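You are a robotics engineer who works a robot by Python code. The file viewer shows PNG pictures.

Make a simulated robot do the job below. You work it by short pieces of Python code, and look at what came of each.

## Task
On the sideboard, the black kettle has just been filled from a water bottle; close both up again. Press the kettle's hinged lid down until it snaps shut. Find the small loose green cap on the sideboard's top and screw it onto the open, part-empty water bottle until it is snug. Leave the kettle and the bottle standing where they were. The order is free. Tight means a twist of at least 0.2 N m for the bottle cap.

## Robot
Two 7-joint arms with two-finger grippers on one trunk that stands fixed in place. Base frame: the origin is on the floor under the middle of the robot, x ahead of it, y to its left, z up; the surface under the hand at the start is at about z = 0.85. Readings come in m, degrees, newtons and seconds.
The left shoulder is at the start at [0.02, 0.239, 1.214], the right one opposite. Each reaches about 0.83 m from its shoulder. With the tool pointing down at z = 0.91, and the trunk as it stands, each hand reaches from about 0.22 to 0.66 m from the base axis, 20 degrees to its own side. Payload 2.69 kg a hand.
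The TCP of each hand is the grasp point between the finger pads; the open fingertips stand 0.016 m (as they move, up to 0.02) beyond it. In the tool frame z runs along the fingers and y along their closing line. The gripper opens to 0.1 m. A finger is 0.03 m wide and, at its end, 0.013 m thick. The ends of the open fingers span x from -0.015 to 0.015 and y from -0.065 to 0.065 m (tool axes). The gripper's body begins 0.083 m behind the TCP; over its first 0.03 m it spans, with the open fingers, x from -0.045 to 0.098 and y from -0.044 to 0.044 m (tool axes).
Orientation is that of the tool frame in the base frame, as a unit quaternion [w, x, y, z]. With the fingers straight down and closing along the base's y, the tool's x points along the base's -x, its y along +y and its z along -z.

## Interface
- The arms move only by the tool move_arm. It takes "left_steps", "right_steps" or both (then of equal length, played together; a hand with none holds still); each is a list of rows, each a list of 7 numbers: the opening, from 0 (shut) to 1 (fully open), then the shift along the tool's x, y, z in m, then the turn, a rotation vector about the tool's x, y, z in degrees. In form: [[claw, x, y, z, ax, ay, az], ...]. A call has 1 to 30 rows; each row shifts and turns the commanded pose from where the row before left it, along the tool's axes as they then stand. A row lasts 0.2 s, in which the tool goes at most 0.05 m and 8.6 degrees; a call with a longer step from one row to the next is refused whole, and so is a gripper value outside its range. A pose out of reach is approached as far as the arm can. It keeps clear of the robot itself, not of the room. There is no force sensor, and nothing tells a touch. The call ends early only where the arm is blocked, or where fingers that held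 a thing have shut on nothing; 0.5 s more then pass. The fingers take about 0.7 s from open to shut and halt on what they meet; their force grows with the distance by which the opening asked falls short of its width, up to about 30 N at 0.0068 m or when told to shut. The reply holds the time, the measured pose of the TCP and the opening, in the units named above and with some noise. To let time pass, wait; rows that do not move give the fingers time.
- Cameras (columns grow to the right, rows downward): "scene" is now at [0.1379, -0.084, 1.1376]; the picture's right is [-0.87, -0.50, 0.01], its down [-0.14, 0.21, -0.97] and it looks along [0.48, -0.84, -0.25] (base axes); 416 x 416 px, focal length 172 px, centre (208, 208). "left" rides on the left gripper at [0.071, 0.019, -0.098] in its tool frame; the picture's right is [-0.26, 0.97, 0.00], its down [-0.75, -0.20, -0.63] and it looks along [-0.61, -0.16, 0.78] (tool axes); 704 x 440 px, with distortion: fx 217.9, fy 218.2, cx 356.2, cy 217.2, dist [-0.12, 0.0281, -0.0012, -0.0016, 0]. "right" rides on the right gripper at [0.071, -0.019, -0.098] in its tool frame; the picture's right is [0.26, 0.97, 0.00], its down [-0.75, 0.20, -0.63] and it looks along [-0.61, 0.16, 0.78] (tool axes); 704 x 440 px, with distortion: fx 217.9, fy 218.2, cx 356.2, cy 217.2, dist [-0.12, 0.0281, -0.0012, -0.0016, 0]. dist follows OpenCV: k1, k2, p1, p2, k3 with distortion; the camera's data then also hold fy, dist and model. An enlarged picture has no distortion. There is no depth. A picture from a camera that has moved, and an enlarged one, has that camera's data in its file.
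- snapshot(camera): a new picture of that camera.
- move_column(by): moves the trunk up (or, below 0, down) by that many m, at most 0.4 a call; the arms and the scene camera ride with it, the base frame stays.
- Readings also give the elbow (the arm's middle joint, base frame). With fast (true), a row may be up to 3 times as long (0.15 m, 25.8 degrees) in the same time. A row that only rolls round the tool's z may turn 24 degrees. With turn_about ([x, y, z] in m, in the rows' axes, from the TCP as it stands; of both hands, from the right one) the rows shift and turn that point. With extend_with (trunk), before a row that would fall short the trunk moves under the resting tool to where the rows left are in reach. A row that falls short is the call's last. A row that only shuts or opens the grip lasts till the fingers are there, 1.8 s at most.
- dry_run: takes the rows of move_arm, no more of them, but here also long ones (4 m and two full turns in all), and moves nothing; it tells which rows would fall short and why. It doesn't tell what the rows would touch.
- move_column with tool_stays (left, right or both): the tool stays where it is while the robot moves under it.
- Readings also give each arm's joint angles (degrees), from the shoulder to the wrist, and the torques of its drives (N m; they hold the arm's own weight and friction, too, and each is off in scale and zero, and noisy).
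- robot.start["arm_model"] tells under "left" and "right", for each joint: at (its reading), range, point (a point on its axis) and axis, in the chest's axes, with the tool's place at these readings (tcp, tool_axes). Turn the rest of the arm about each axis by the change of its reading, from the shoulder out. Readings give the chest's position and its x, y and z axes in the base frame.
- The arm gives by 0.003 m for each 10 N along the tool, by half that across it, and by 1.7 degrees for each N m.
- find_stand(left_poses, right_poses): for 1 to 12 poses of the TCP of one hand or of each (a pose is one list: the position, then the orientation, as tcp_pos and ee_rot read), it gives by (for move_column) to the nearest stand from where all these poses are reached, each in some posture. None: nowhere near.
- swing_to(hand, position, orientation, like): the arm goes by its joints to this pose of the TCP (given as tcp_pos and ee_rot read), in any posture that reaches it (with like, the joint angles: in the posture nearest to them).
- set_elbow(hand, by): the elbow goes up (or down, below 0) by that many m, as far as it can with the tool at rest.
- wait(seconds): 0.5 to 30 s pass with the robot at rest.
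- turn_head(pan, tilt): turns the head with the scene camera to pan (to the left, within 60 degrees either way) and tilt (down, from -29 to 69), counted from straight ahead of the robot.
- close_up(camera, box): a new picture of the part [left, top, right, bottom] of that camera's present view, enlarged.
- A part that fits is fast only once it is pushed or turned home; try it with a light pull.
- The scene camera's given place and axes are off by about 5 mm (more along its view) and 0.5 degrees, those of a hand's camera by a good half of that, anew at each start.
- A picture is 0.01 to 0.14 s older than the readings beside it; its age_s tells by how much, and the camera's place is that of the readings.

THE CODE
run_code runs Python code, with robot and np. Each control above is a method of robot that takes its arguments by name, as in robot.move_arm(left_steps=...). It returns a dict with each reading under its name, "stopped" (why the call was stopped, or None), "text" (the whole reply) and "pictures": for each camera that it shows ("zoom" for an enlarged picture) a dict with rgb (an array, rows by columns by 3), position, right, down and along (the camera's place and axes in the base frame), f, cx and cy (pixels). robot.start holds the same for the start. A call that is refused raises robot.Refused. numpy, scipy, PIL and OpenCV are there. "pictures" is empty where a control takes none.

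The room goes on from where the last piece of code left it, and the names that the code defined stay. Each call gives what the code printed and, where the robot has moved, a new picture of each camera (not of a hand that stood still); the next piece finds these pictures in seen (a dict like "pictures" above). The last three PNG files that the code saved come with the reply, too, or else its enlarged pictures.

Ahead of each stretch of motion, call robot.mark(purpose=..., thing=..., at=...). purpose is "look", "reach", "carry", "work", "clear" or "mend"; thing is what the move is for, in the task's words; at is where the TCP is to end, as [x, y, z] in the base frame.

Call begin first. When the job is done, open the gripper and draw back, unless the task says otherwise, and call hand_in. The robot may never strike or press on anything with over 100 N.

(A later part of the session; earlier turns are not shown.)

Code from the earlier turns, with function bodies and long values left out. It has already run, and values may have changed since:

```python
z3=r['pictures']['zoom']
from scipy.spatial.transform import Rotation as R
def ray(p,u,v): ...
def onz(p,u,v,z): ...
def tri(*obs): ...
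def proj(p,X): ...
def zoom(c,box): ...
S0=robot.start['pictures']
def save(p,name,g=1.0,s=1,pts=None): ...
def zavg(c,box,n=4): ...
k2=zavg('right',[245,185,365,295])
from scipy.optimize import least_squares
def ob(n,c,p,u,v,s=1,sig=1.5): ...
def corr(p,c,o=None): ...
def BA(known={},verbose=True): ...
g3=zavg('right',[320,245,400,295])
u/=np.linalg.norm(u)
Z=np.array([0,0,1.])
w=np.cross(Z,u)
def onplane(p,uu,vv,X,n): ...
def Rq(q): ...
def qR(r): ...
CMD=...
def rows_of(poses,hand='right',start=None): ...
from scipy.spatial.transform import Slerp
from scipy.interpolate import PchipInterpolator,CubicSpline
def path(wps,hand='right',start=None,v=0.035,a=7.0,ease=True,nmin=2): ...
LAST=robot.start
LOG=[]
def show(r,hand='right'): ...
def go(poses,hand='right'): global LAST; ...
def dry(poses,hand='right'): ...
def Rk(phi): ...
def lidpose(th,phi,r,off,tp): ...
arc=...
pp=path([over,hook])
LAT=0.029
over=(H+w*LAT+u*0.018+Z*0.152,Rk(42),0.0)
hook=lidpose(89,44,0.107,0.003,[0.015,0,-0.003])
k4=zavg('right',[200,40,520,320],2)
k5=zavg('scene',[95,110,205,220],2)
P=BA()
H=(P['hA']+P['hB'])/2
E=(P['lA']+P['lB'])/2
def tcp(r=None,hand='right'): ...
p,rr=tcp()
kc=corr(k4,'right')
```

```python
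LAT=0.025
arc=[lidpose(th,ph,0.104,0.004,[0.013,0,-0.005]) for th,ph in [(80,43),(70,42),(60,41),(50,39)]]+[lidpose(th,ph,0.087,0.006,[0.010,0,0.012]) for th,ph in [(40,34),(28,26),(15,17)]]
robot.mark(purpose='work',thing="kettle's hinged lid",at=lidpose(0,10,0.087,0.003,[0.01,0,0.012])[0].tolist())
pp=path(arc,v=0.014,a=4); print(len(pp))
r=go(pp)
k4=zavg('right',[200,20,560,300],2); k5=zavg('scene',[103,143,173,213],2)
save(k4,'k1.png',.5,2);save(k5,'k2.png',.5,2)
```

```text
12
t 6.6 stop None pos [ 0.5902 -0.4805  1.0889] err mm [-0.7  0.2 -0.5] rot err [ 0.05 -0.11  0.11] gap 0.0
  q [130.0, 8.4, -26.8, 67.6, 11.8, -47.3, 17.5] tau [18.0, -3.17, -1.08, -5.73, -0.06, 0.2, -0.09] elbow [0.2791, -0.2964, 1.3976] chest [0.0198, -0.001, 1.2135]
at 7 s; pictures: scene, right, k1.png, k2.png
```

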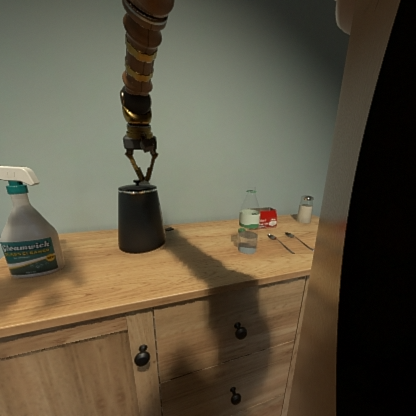

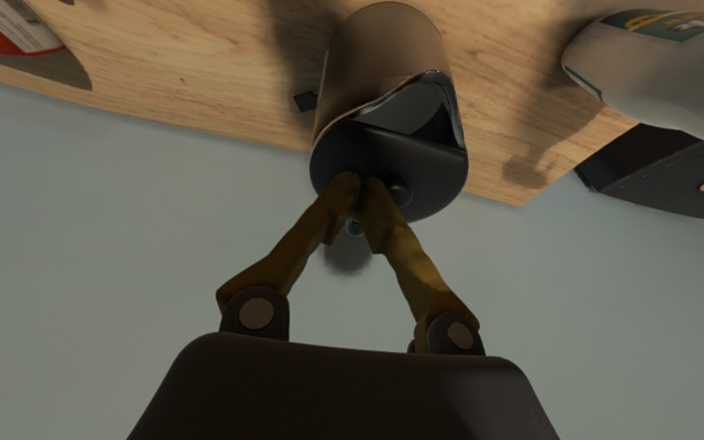

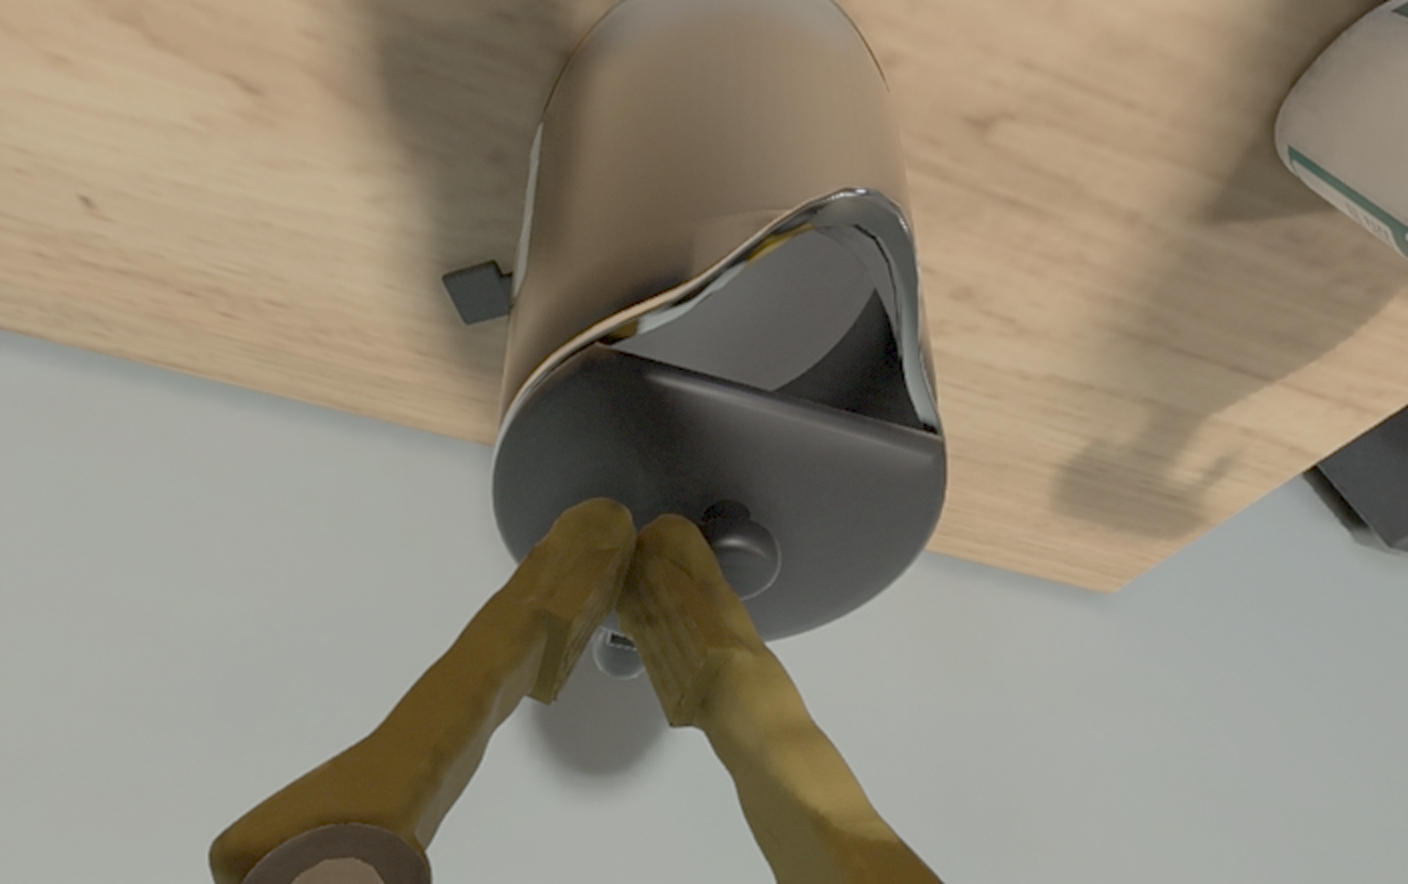

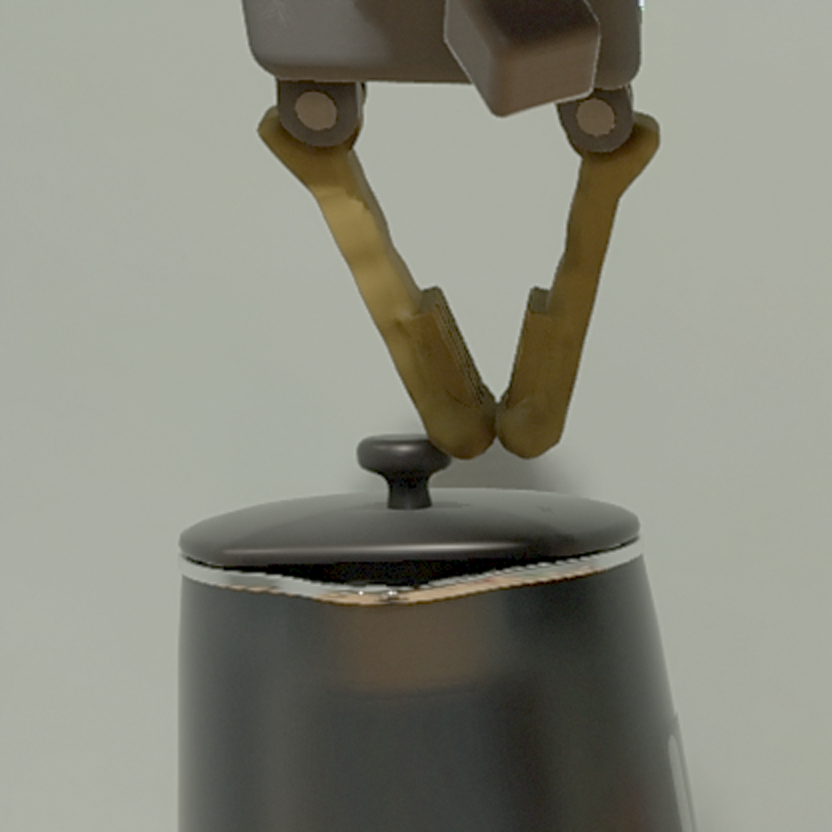

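```python
kc=corr(k4,'right'); ks=corr(k5,'scene')
def rel(X): return np.array([(X-H)@u,(X-H)@w,X[2]-H[2]])
X,e=tri((kc,736/2,560/2),(ks,403/2,445/2)); print('knob',rel(X),e)
X,e=tri((kc,727/2,517/2),(ks,409/2,505/2)); print('knob foot',rel(X),e)
for h in (0,0.003,0.006):
    print(h,rel(onz(kc,598/2,343/2,H[2]+h)),rel(onz(kc,942/2,436/2,H[2]+h)))
k4a,k5a=k4,k5
LAT=0.029
pr=lidpose(0,11,0.089,0.004,[0.006,0,0.013]); print(pr[0],rel(pr[0]),rel(tcp()[0]))
robot.mark(purpose='work',thing="kettle's hinged lid",at=pr[0].tolist())
r=go(path([pr],v=0.008,a=3))
k4=zavg('right',[200,20,560,300],2); k5=zavg('scene',[103,143,173,213],2)
save(k4,'k1.png',.5,2);save(k5,'k2.png',.5,2)
```

```text
knob [0.0777 0.0013 0.0262] [0.0008, 0.0008]
knob foot [0.0743 0.0013 0.0095] [0.0004, 0.0004]
0 [0.1044 0.0418 0.    ] [ 0.1052 -0.0395  0.    ]
0.003 [0.1062 0.0419 0.003 ] [ 0.107  -0.0373  0.003 ]
0.006 [0.108 0.042 0.006] [ 0.1088 -0.0352  0.006 ]
[ 0.5816 -0.4769  1.0646] [0.0856 0.029  0.0179] [0.077  0.0253 0.0422]
t 7.9 stop None pos [ 0.5806 -0.4791  1.0708] err mm [-1.  -2.2  6.2] rot err [-0.26 -0.33  0.35] gap 0.0
  q [127.7, 11.1, -25.3, 64.4, 12.2, -52.5, 16.7] tau [10.11, -3.07, 2.78, -1.06, 0.66, -1.36, -0.12] elbow [0.2869, -0.3168, 1.3841] chest [0.0198, 0.0, 1.2132]
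at 8 s; pictures: scene, right, k1.png, k2.png
```

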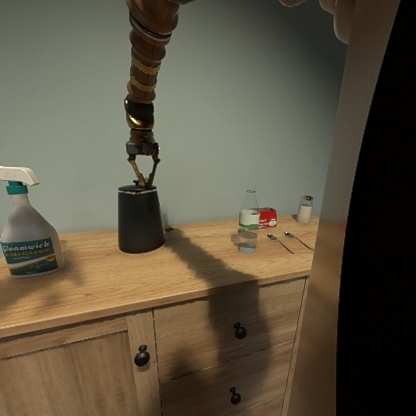

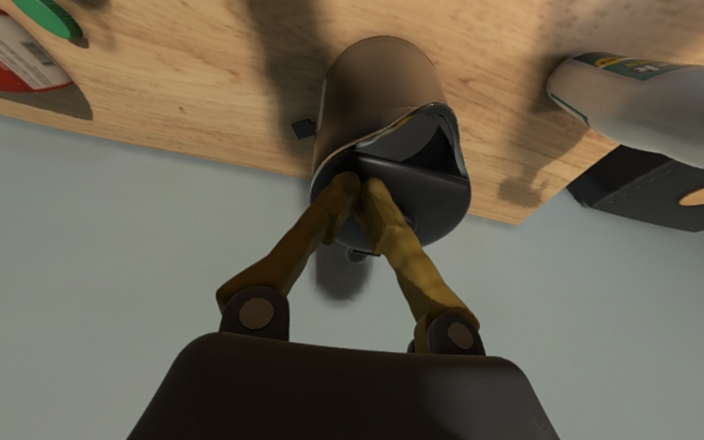

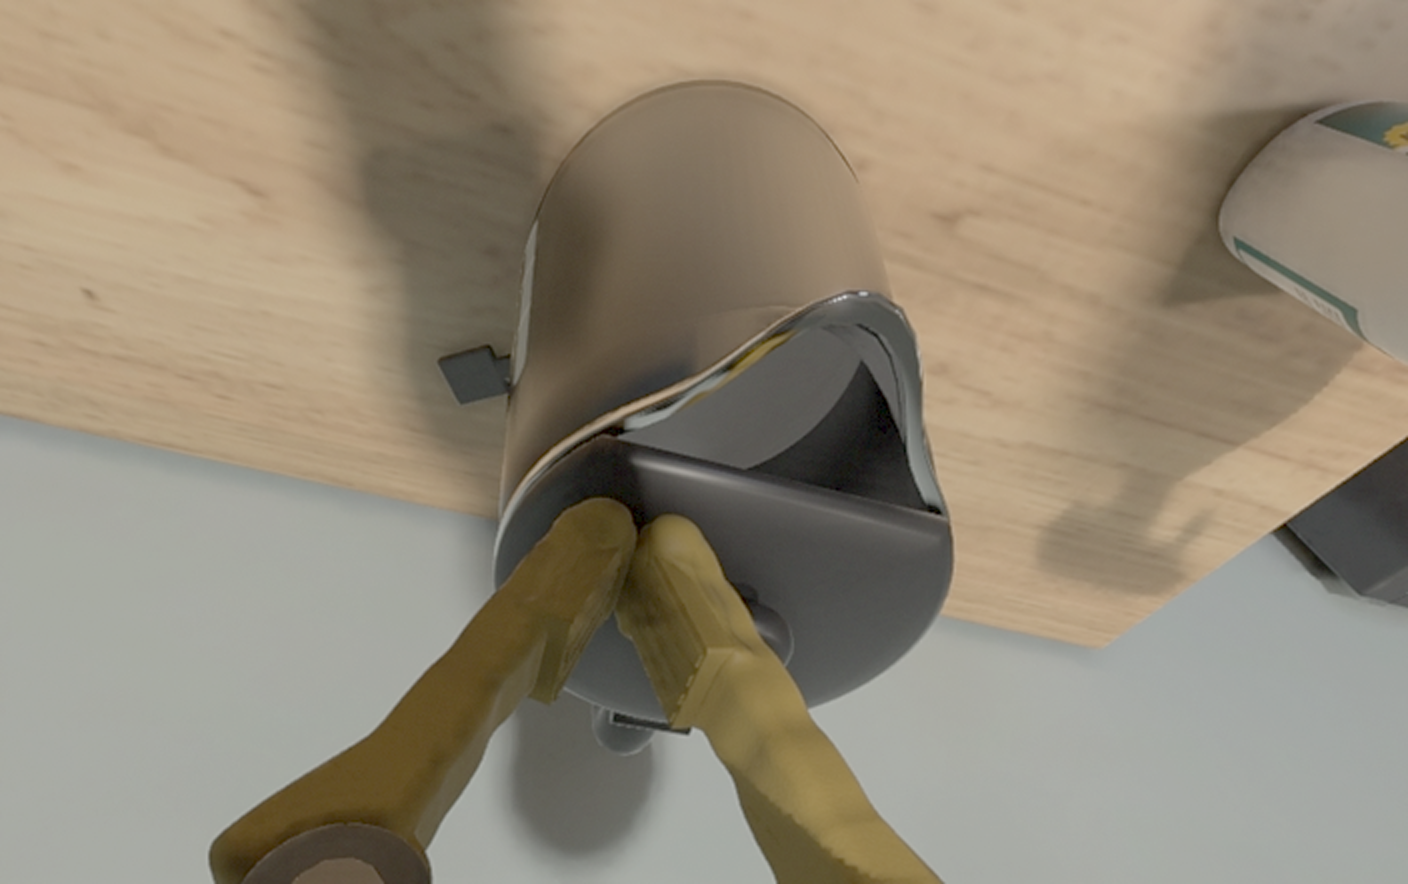

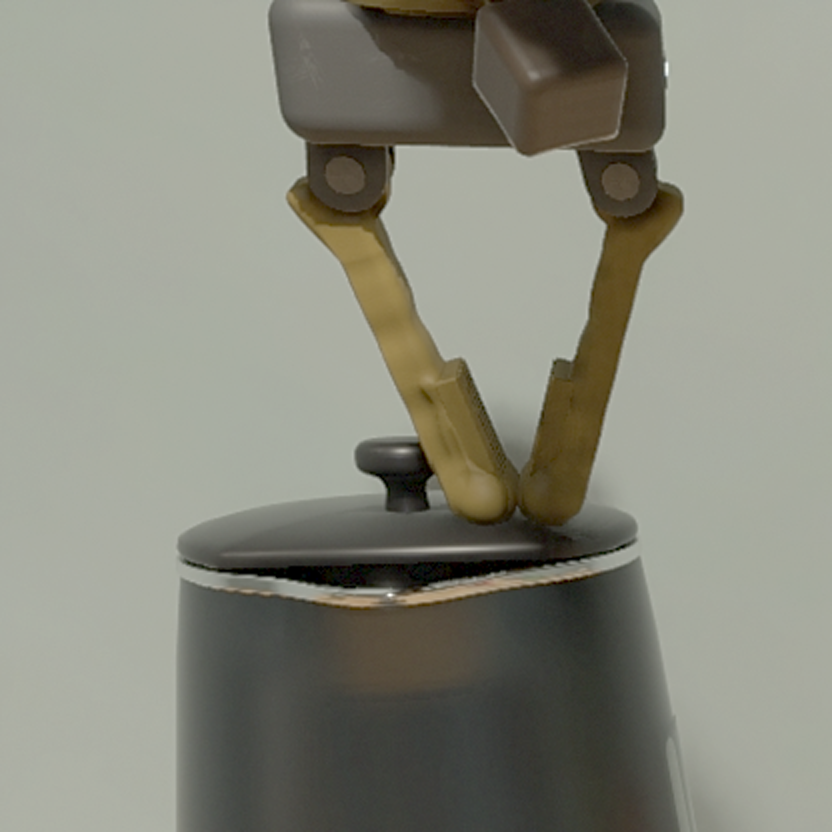

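```python
a=zavg('scene',[115,178,140,203],4); b=zavg('scene',[136,176,161,201],4); c=zavg('right',[300,125,400,205],4)
save(a,'k1.png',.5,2);save(b,'k2.png',.5,2);save(c,'k3.png',.5,2)
AM=robot.start['arm_model']
def fk(q,hand='right',r=None):
    m=AM[hand]; r=r or LAST
    Rm=np.array(r['chest axes']).T; t=np.array(r['chest position']); ps=[];ax=[]
    for i in range(7):
        p=np.array(m['point'][i]); a=np.array(m['axis'][i]); a=a/np.linalg.norm(a)
        ps.append(Rm@p+t); ax.append(Rm@a)
        Q=R.from_rotvec(a*np.radians(q[i]-m['at'][i])).as_matrix()
        t=t+Rm@(p-Q@p); Rm=Rm@Q
    T=Rm@np.array(m['tcp'])+t
    J=np.array([np.concatenate([np.cross(a,T-p),a]) for p,a in zip(ps,ax)]).T
    return T,Rm@np.array(m['tool_axes']).T,J,np.array(ps)
T,_,J,_=fk(LAST['right_joint angles']); print(T)
dt=np.array(LAST['right_joint torques'])-np.array(LOG[-2][1]['right_joint torques'])
print(np.linalg.lstsq(J[:3].T,dt,rcond=None)[0])
kc=corr(k4,'right'); ka=corr(k4a,'right')
for h in (-0.003,0,0.003):
    print(h,rel(onz(kc,603/2,434/2,H[2]+h)),rel(onz(kc,949/2,518/2,H[2]+h)))
print(rel(P['lA']),rel(P['lB']))
```

```text
[ 0.5617 -0.4785  1.0819]
[ -0.3475   6.1692 -14.2933]
-0.003 [ 0.1022  0.042  -0.003 ] [ 0.1027 -0.0413 -0.003 ]
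0 [0.1041 0.0422 0.    ] [ 0.1047 -0.0389  0.    ]
0.003 [0.106  0.0424 0.003 ] [ 0.1066 -0.0364  0.003 ]
[0.0111 0.0417 0.1039] [ 0.0141 -0.0404  0.1038]
at 8 s; pictures: k1.png, k2.png, k3.png
```

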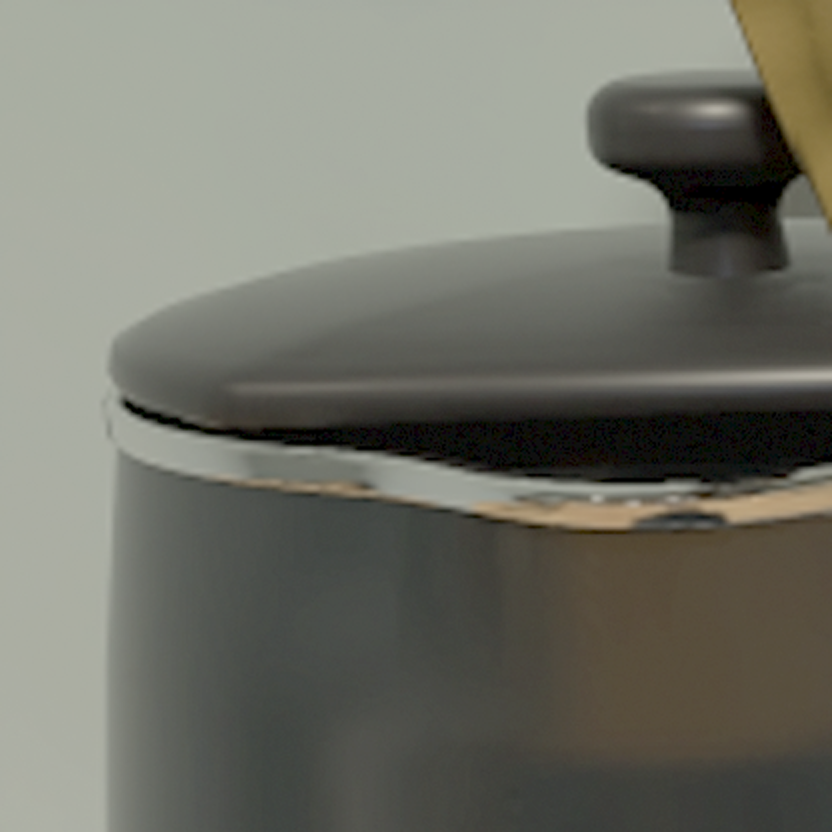

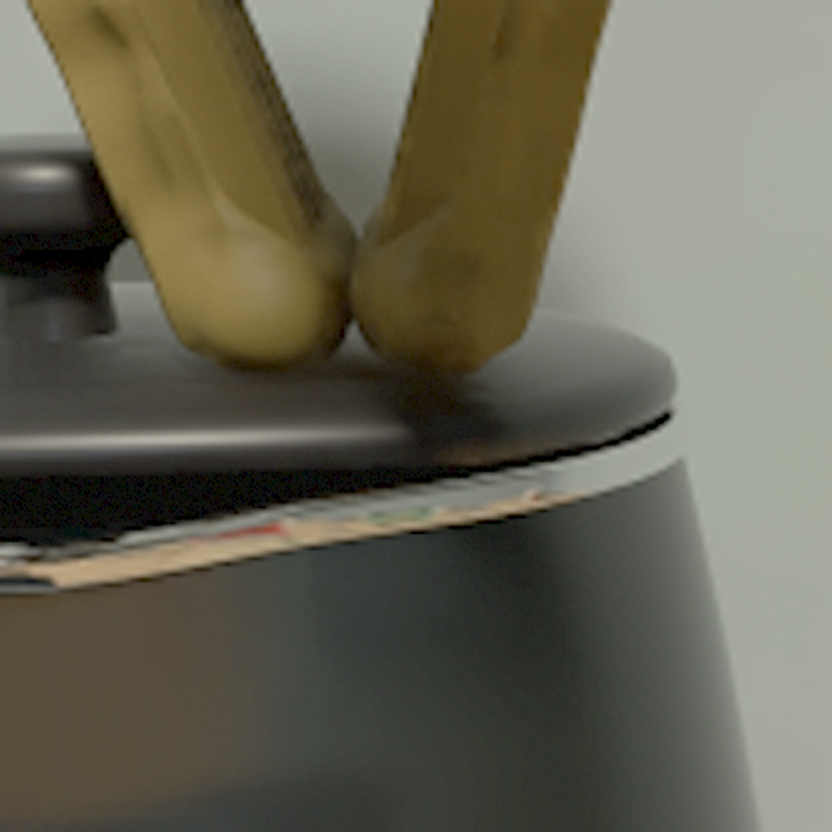

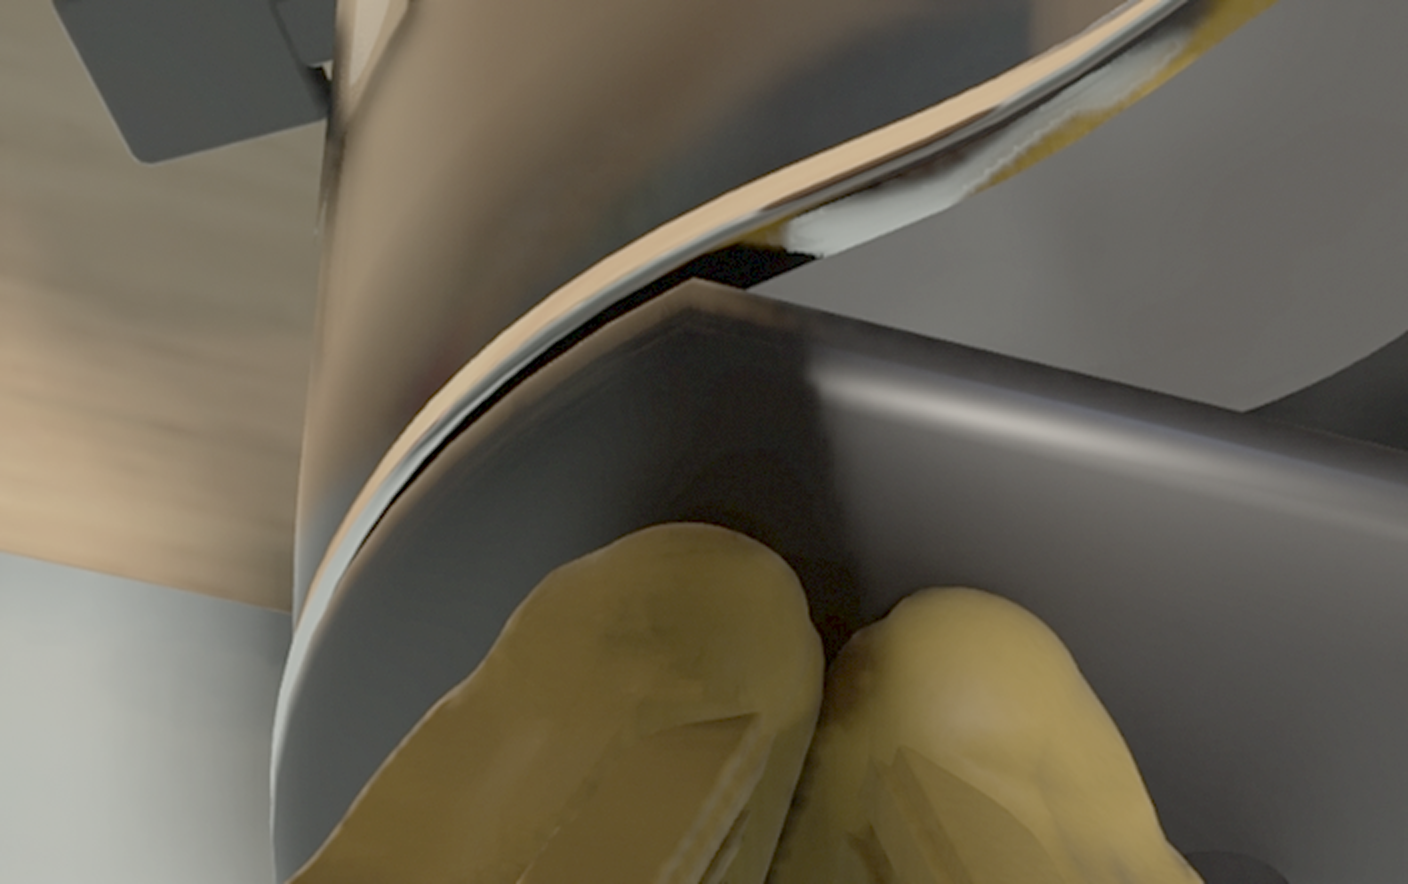

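```python
def Rd(b,tilt=0):
    b=np.radians(b); x=np.array([np.cos(b),np.sin(b),0]); z=-Z
    return R.from_matrix(np.stack([x,np.cross(z,x),z],1))
C=P['cap'].copy()
p0=CMD['right'][0]
wp=[(p0+np.array([-0.01,-0.01,0.05]),Rk(8),0.0),(np.array([0.47,-0.62,1.10]),Rd(215),0.3),(np.array([C[0],C[1],0.95]),Rd(278),0.55),(np.array([C[0],C[1],0.866]),Rd(278),0.55)]
r=robot.dry_run(right_steps=rows_of(wp)); print({k:v for k,v in r.items() if k!='pictures'})
r=robot.find_stand(right_poses=[list(wp[-1][0])+qR(wp[-1][1]),[0.279,-0.616,1.10]+qR(Rd(280))]); print({k:v for k,v in r.items() if k!='pictures'})
b1=zavg('scene',[214,184,286,256]); b2=zavg('scene',[236,180,266,210]); c1=zavg('right',[0,0,130,110])
save(b1,'k1.png',.8,2);save(b2,'k2.png',.8,2);save(c1,'k3.png',.7,1)
```

```text
{'stopped': None, 'text': 'every row is in reach', 'every row is in reach': ''}
{'stopped': None, 'text': 'by: None', 'by': None}
at 8 s; pictures: scene, k1.png, k2.png, k3.png
```

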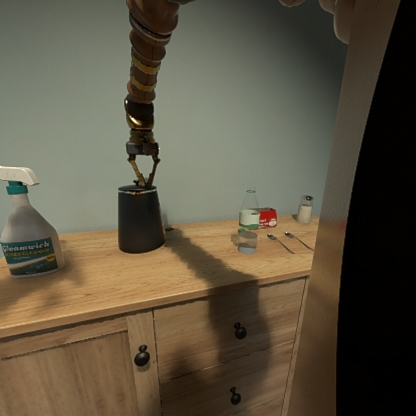

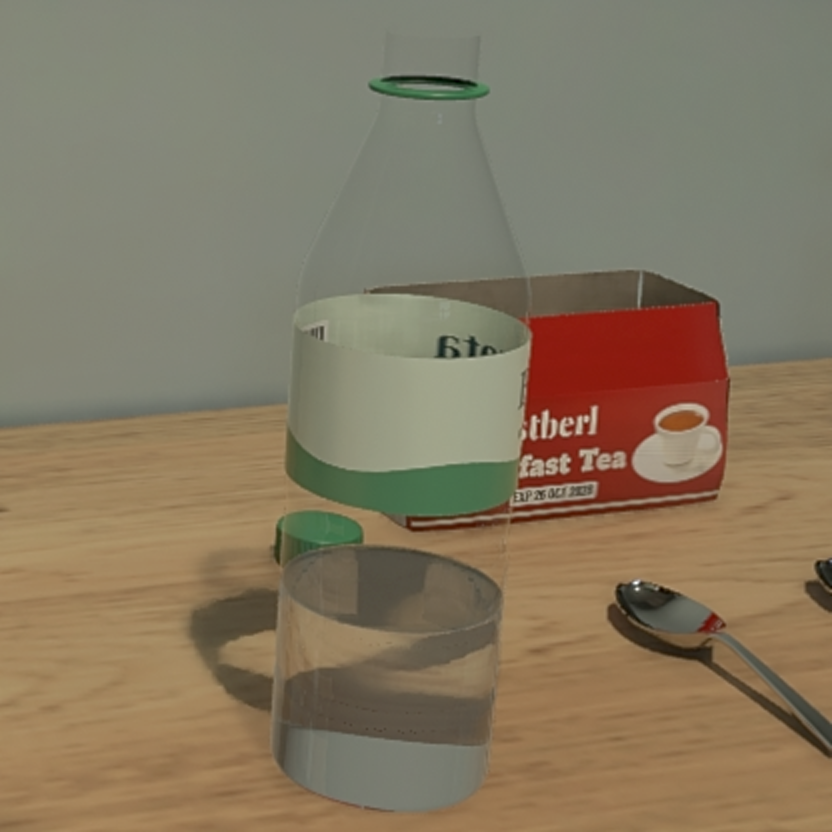

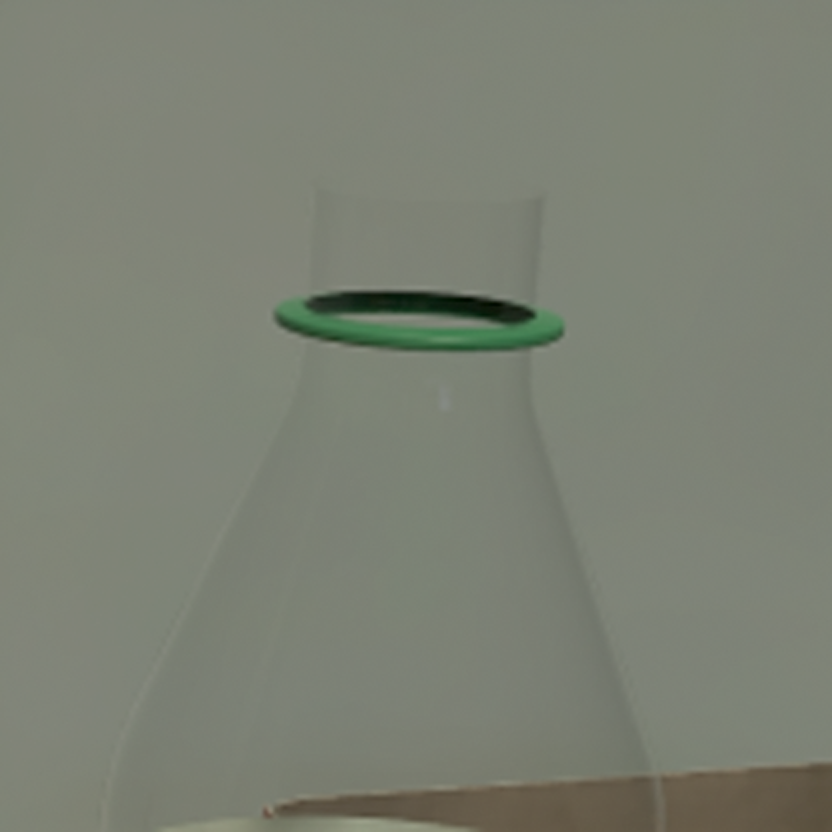

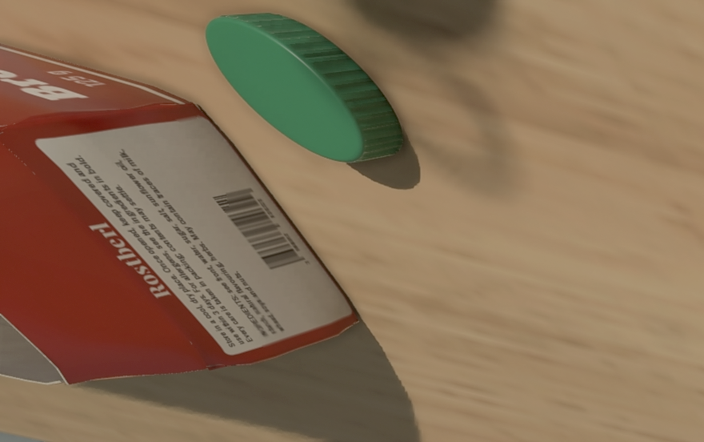

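```python
ob('cap','right',c1,285,89,1,2.5)
ob('tb1','right',c1,195,103);ob('tb1','left',z3,329,256);ob('tb1','scene',b1,411,530,2)
ob('tb2','right',c1,358,318);ob('tb2','left',z3,342,305)
ob('tt2','right',c1,69,384);ob('tt2','left',z3,240,341)
ob('tt1','left',z3,223,296);ob('tt1','scene',b1,411,325,2,20)
P=BA(verbose=False)
C=P['cap'].copy(); B=P['ring'].copy()
# chest pose consistent with start TCP
m=AM['right']; Rc=Rq(robot.start['right_ee_rot']).as_matrix()@np.linalg.inv(np.array(m['tool_axes']).T); tc=np.array(robot.start['right_tcp_pos'])-Rc@np.array(m['tcp']); print(Rc,tc)
def fk(q,dz=0,hand='right'):
    m=AM[hand]; Rm=Rc.copy(); t=tc+Rc[:,2]*dz; ps=[];ax=[]
    for i in range(7):
        p=np.array(m['point'][i]); a=np.array(m['axis'][i]); a=a/np.linalg.norm(a)
        ps.append(Rm@p+t); ax.append(Rm@a)
        Q=R.from_rotvec(a*np.radians(q[i]-m['at'][i])).as_matrix()
        t=t+Rm@(p-Q@p); Rm=Rm@Q
    T=Rm@np.array(m['tcp'])+t
    J=np.array([np.concatenate([np.cross(a,T-p),a]) for p,a in zip(ps,ax)]).T
    return T,Rm@np.array(m['tool_axes']).T,J,np.array(ps)
for _,r in LOG: print(fk(r['right_joint angles'])[0],r['right_tcp_pos'],fk(r['right_joint angles'])[3][3],r['right_elbow'])
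def ik(p,rr,q0,dz=0,j3=None,hand='right'):
    def f(q):
        T,M,_,_=fk(q,dz,hand); res=[(T-p)*1000,np.degrees(R.from_matrix(M.T@rr.as_matrix()).as_rotvec())*3,(q-q0)*1e-3]
        if j3 is not None: res.append([(q[2]-j3)*.1])
        return np.concatenate(res)
    s=least_squares(f,np.array(q0,float)); return s.x,np.abs(s.fun[:3]).max()
def segd(a,b,p):
    t=np.clip((p-a)@(b-a)/((b-a)@(b-a)),0,1); return np.linalg.norm(a+t*(b-a)-p)
top=B+[0,0,0.015]
for dz in (0,-0.04,-0.08,-0.12):
    for j3 in (-80,-60,-45,-30,-10):
        q,e=ik(np.array([C[0],C[1],0.866]),Rd(270),np.array([110,50,-45,30,0,-70,-150.]),dz,j3); ps=fk(q,dz)[3]
        print(dz,np.round(q),round(e,2),ps[3],'clear',round(segd(ps[3],ps[5],top),3))
```

```text
scene [0.0069 0.002  0.0132] [-0.3777 -0.0285  0.3288]
right [ 0.0005  0.0013 -0.0036] [-0.0982  0.0642  0.1599]
left [0.0021 0.0009 0.0023] [-0.0333  0.1374 -0.0661]
cap [ 0.3435 -0.7467  0.8611] +- [0.0014 0.0013 0.0025]
cor [ 1.0409 -0.3064  0.8341] +- [0.014  0.004  0.0107]
hA [ 0.6524 -0.5273  1.0476] +- [0.0017 0.0015 0.0021]
hB [ 0.6708 -0.5054  1.0476] +- [0.0019 0.0015 0.0021]
lA [ 0.6239 -0.5375  1.1513] +- [0.0023 0.0024 0.0018]
lB [ 0.681  -0.4786  1.1511] +- [0.002  0.0013 0.0017]
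ring [ 0.2787 -0.6122  1.0475] +- [0.0015 0.0042 0.0026]
sp [ 0.5633 -0.4159  1.0436] +- [0.0022 0.0019 0.0024]
t1 [ 0.267  -0.9221  0.929 ] +- [0.002  0.0087 0.0046]
t2 [ 0.2371 -0.884   0.9293] +- [0.0022 0.0102 0.0047]
tb1 [ 0.3232 -0.7883  0.8507] +- [0.0016 0.0021 0.0028]
tb2 [ 0.3643 -0.8312  0.8497] +- [0.0017 0.0037 0.0037]
tt1 [ 0.3227 -0.7869  0.9345] +- [0.0025 0.038  0.0226]
tt2 [ 0.3574 -0.8329  0.9281] +- [0.0016 0.0033 0.0027]
[[ 0.9994 -0.0015  0.0339]
 [ 0.0015  1.     -0.0013]
 [-0.0339  0.0014  0.9994]] [ 0.0412 -0.0009  1.2135]
[ 0.6467 -0.5463  1.163 ] [0.646, -0.5472, 1.1614] [ 0.3075 -0.2849  1.3914] [0.2839, -0.2847, 1.398]
[ 0.589  -0.4801  1.0903] [0.5902, -0.4805, 1.0889] [ 0.3036 -0.2998  1.3927] [0.2791, -0.2964, 1.3976]
[ 0.5813 -0.4784  1.0721] [0.5806, -0.4791, 1.0708] [ 0.3084 -0.3139  1.3799] [0.2869, -0.3168, 1.3841]
0 [  71.   40.  -80.   36.  101.  -80. -168.] 0.0 [ 0.2556 -0.4673  1.1309] clear 0.044
0 [  82.   42.  -60.   36.   75.  -71. -168.] 0.0 [ 0.2562 -0.4759  1.1629] clear 0.057
0 [  88.   46.  -45.   36.   54.  -64. -165.] 0.0 [ 0.2477 -0.4867  1.1834] clear 0.065
0 [  94.   51.  -30.   36.   32.  -60. -159.] 0.0 [ 0.2335 -0.4992  1.1977] clear 0.071
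0 [  98.   58.  -10.   36.    4.  -58. -151.] 0.0 [ 0.2105 -0.5152  1.2055] clear 0.075
-0.04 [  79.   38.  -80.   42.   95.  -81. -171.] 0.0 [ 0.269  -0.4611  1.1188] clear 0.043
-0.04 [  91.   42.  -60.   42.   66.  -70. -169.] 0.0 [ 0.2639 -0.4724  1.1595] clear 0.057
-0.04 [ 100.   46.  -45.   42.   44.  -64. -164.] 0.0 [ 0.2485 -0.4865  1.1835] clear 0.065
-0.04 [ 106.   52.  -30.   42.   20.  -60. -157.] 0.0 [ 0.2266 -0.5026  1.198 ] clear 0.071
-0.04 [ 112.   60.  -10.   42.  -10.  -59. -145.] 0.0 [ 0.1948 -0.5223  1.201 ] clear 0.075
-0.08 [  87.   37.  -80.   45.   87.  -82. -173.] 0.0 [ 0.2757 -0.4581  1.1097] clear 0.042
-0.08 [ 100.   41.  -60.   45.   58.  -71. -169.] 0.0 [ 0.2633 -0.4711  1.1546] clear 0.055
-0.08 [ 109.   46.  -45.   45.   34.  -64. -162.] 0.0 [ 0.2415 -0.4872  1.1789] clear 0.063
-0.08 [ 117.   53.  -30.   45.    9.  -61. -153.] 0.0 [ 0.2135 -0.5055  1.1907] clear 0.068
-0.08 [ 123.   62.  -10.   45.  -21.  -62. -141.] 0.0 [ 0.1767 -0.5272  1.1868] clear 0.071
-0.12 [  94.   37.  -80.   46.   80.  -83. -173.] 0.0 [ 0.2763 -0.457   1.1016] clear 0.04
-0.12 [ 108.   41.  -60.   46.   50.  -72. -167.] 0.0 [ 0.257  -0.4707  1.1466] clear 0.05
-0.12 [ 118.   47.  -45.   46.   26.  -66. -159.] 0.0 [ 0.2305 -0.4877  1.1687] clear 0.057
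-0.12 [ 126.   53.  -30.   46.    0.  -64. -149.] 0.0 [ 0.1992 -0.507   1.1764] clear 0.062
-0.12 [ 133.   63.  -10.   46.  -30.  -67. -137.] 0.0 [ 0.1612 -0.5295  1.1658] clear 0.065
at 8 s; pictures: none, as the robot has not moved
```

```python
p0=CMD['right'][0]
wp=[(p0+np.array([-0.012,-0.012,0.04]),R.from_rotvec([0,0,np.radians(10)])*Rk(8),0.0),(np.array([0.49,-0.60,1.10]),Rd(195),0.25),(np.array([0.39,-0.71,1.03]),Rd(242),0.55),(np.array([C[0],C[1],0.925]),Rd(272),0.55)]
pp=path(wp,v=0.04,a=8.0); print(len(pp)); dry(pp)
robot.mark(purpose='reach',thing='green cap',at=[float(C[0]),float(C[1]),0.867])
r=go(pp)
c2=zavg('right',[270,40,430,140]); s2=zavg('scene',[185,145,295,255]); k6=zavg('scene',[103,143,173,213],2)
save(c2,'k1.png',.8,2);save(s2,'k2.png',.7,2);save(k6,'k3.png',.5,2)
```

```text
19
every row is in reach
t 13.0 stop None pos [ 0.3408 -0.7472  0.9247] err mm [-2.7 -0.5 -0.3] rot err [-0.48 -0.33  0.06] gap 0.0535
  q [118.3, 64.3, -3.8, 43.3, -24.0, -61.6, -142.3] tau [10.92, -8.54, 2.0, -4.91, -0.17, 0.14, 0.05] elbow [0.153, -0.5308, 1.2544] chest [0.021, 0.0002, 1.2133]
at 13 s; pictures: scene, right, k1.png, k2.png, k3.png
```

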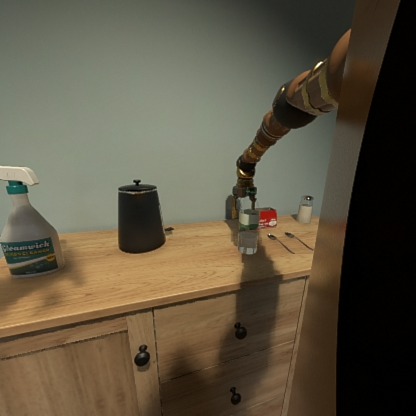

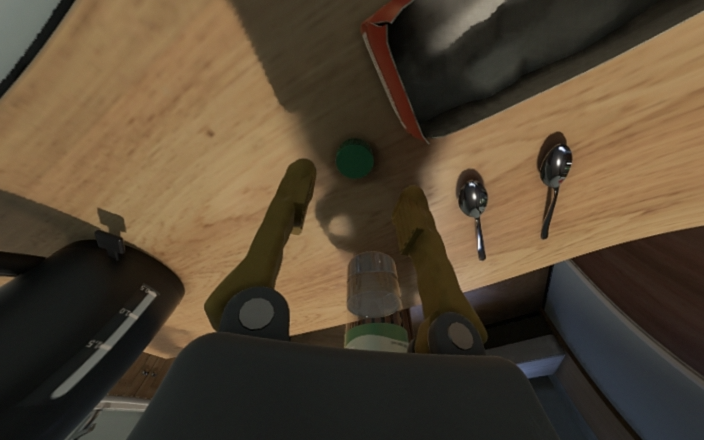

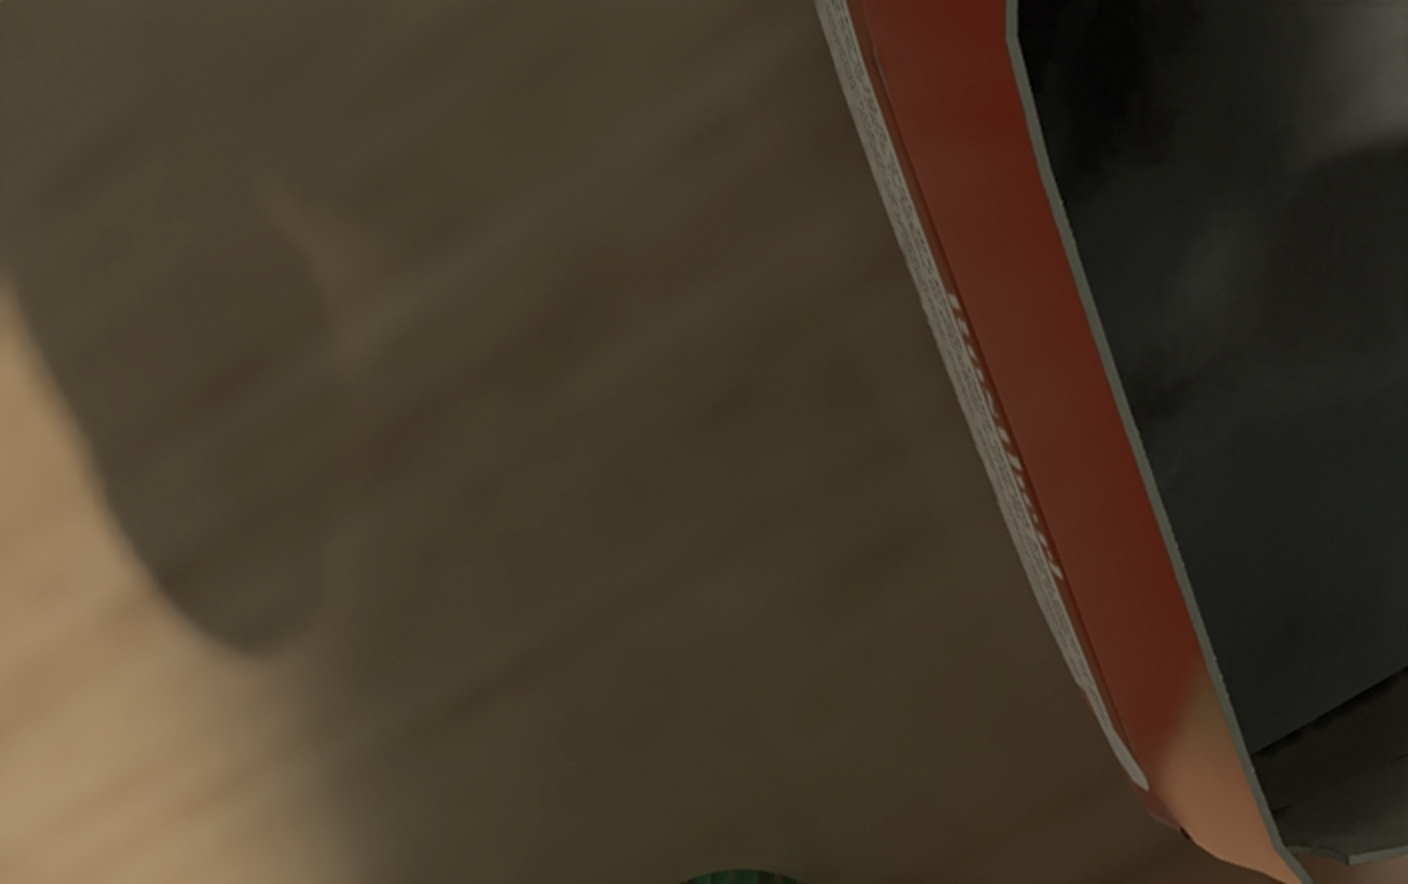

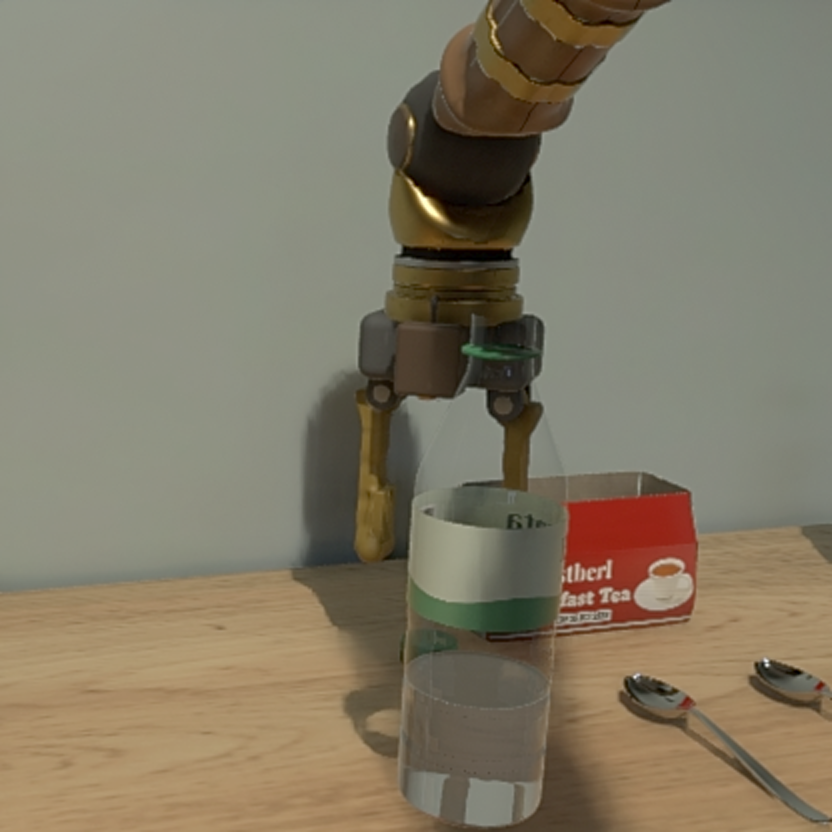

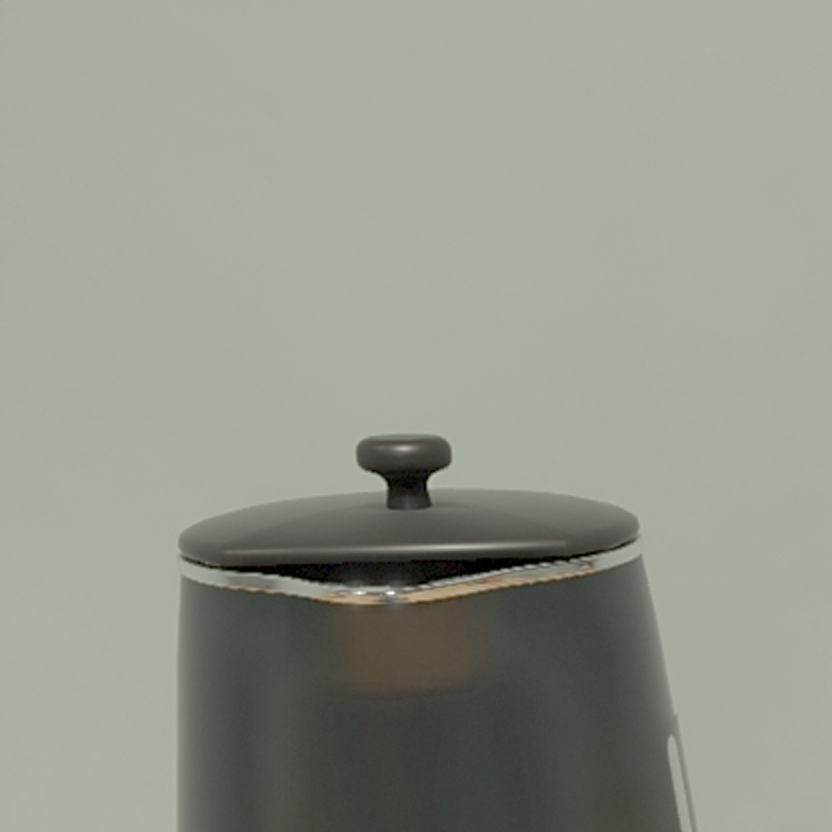

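```python
c2=zavg('right',[275,125,435,225]); c3=zavg('right',[290,245,460,355]); c4=zavg('right',[340,0,500,150])
save(c2,'k1.png',.6,2);save(c3,'k2.png',.6,2);save(c4,'k3.png',.6,2)
```

```text
at 13 s; pictures: k1.png, k2.png, k3.png
```

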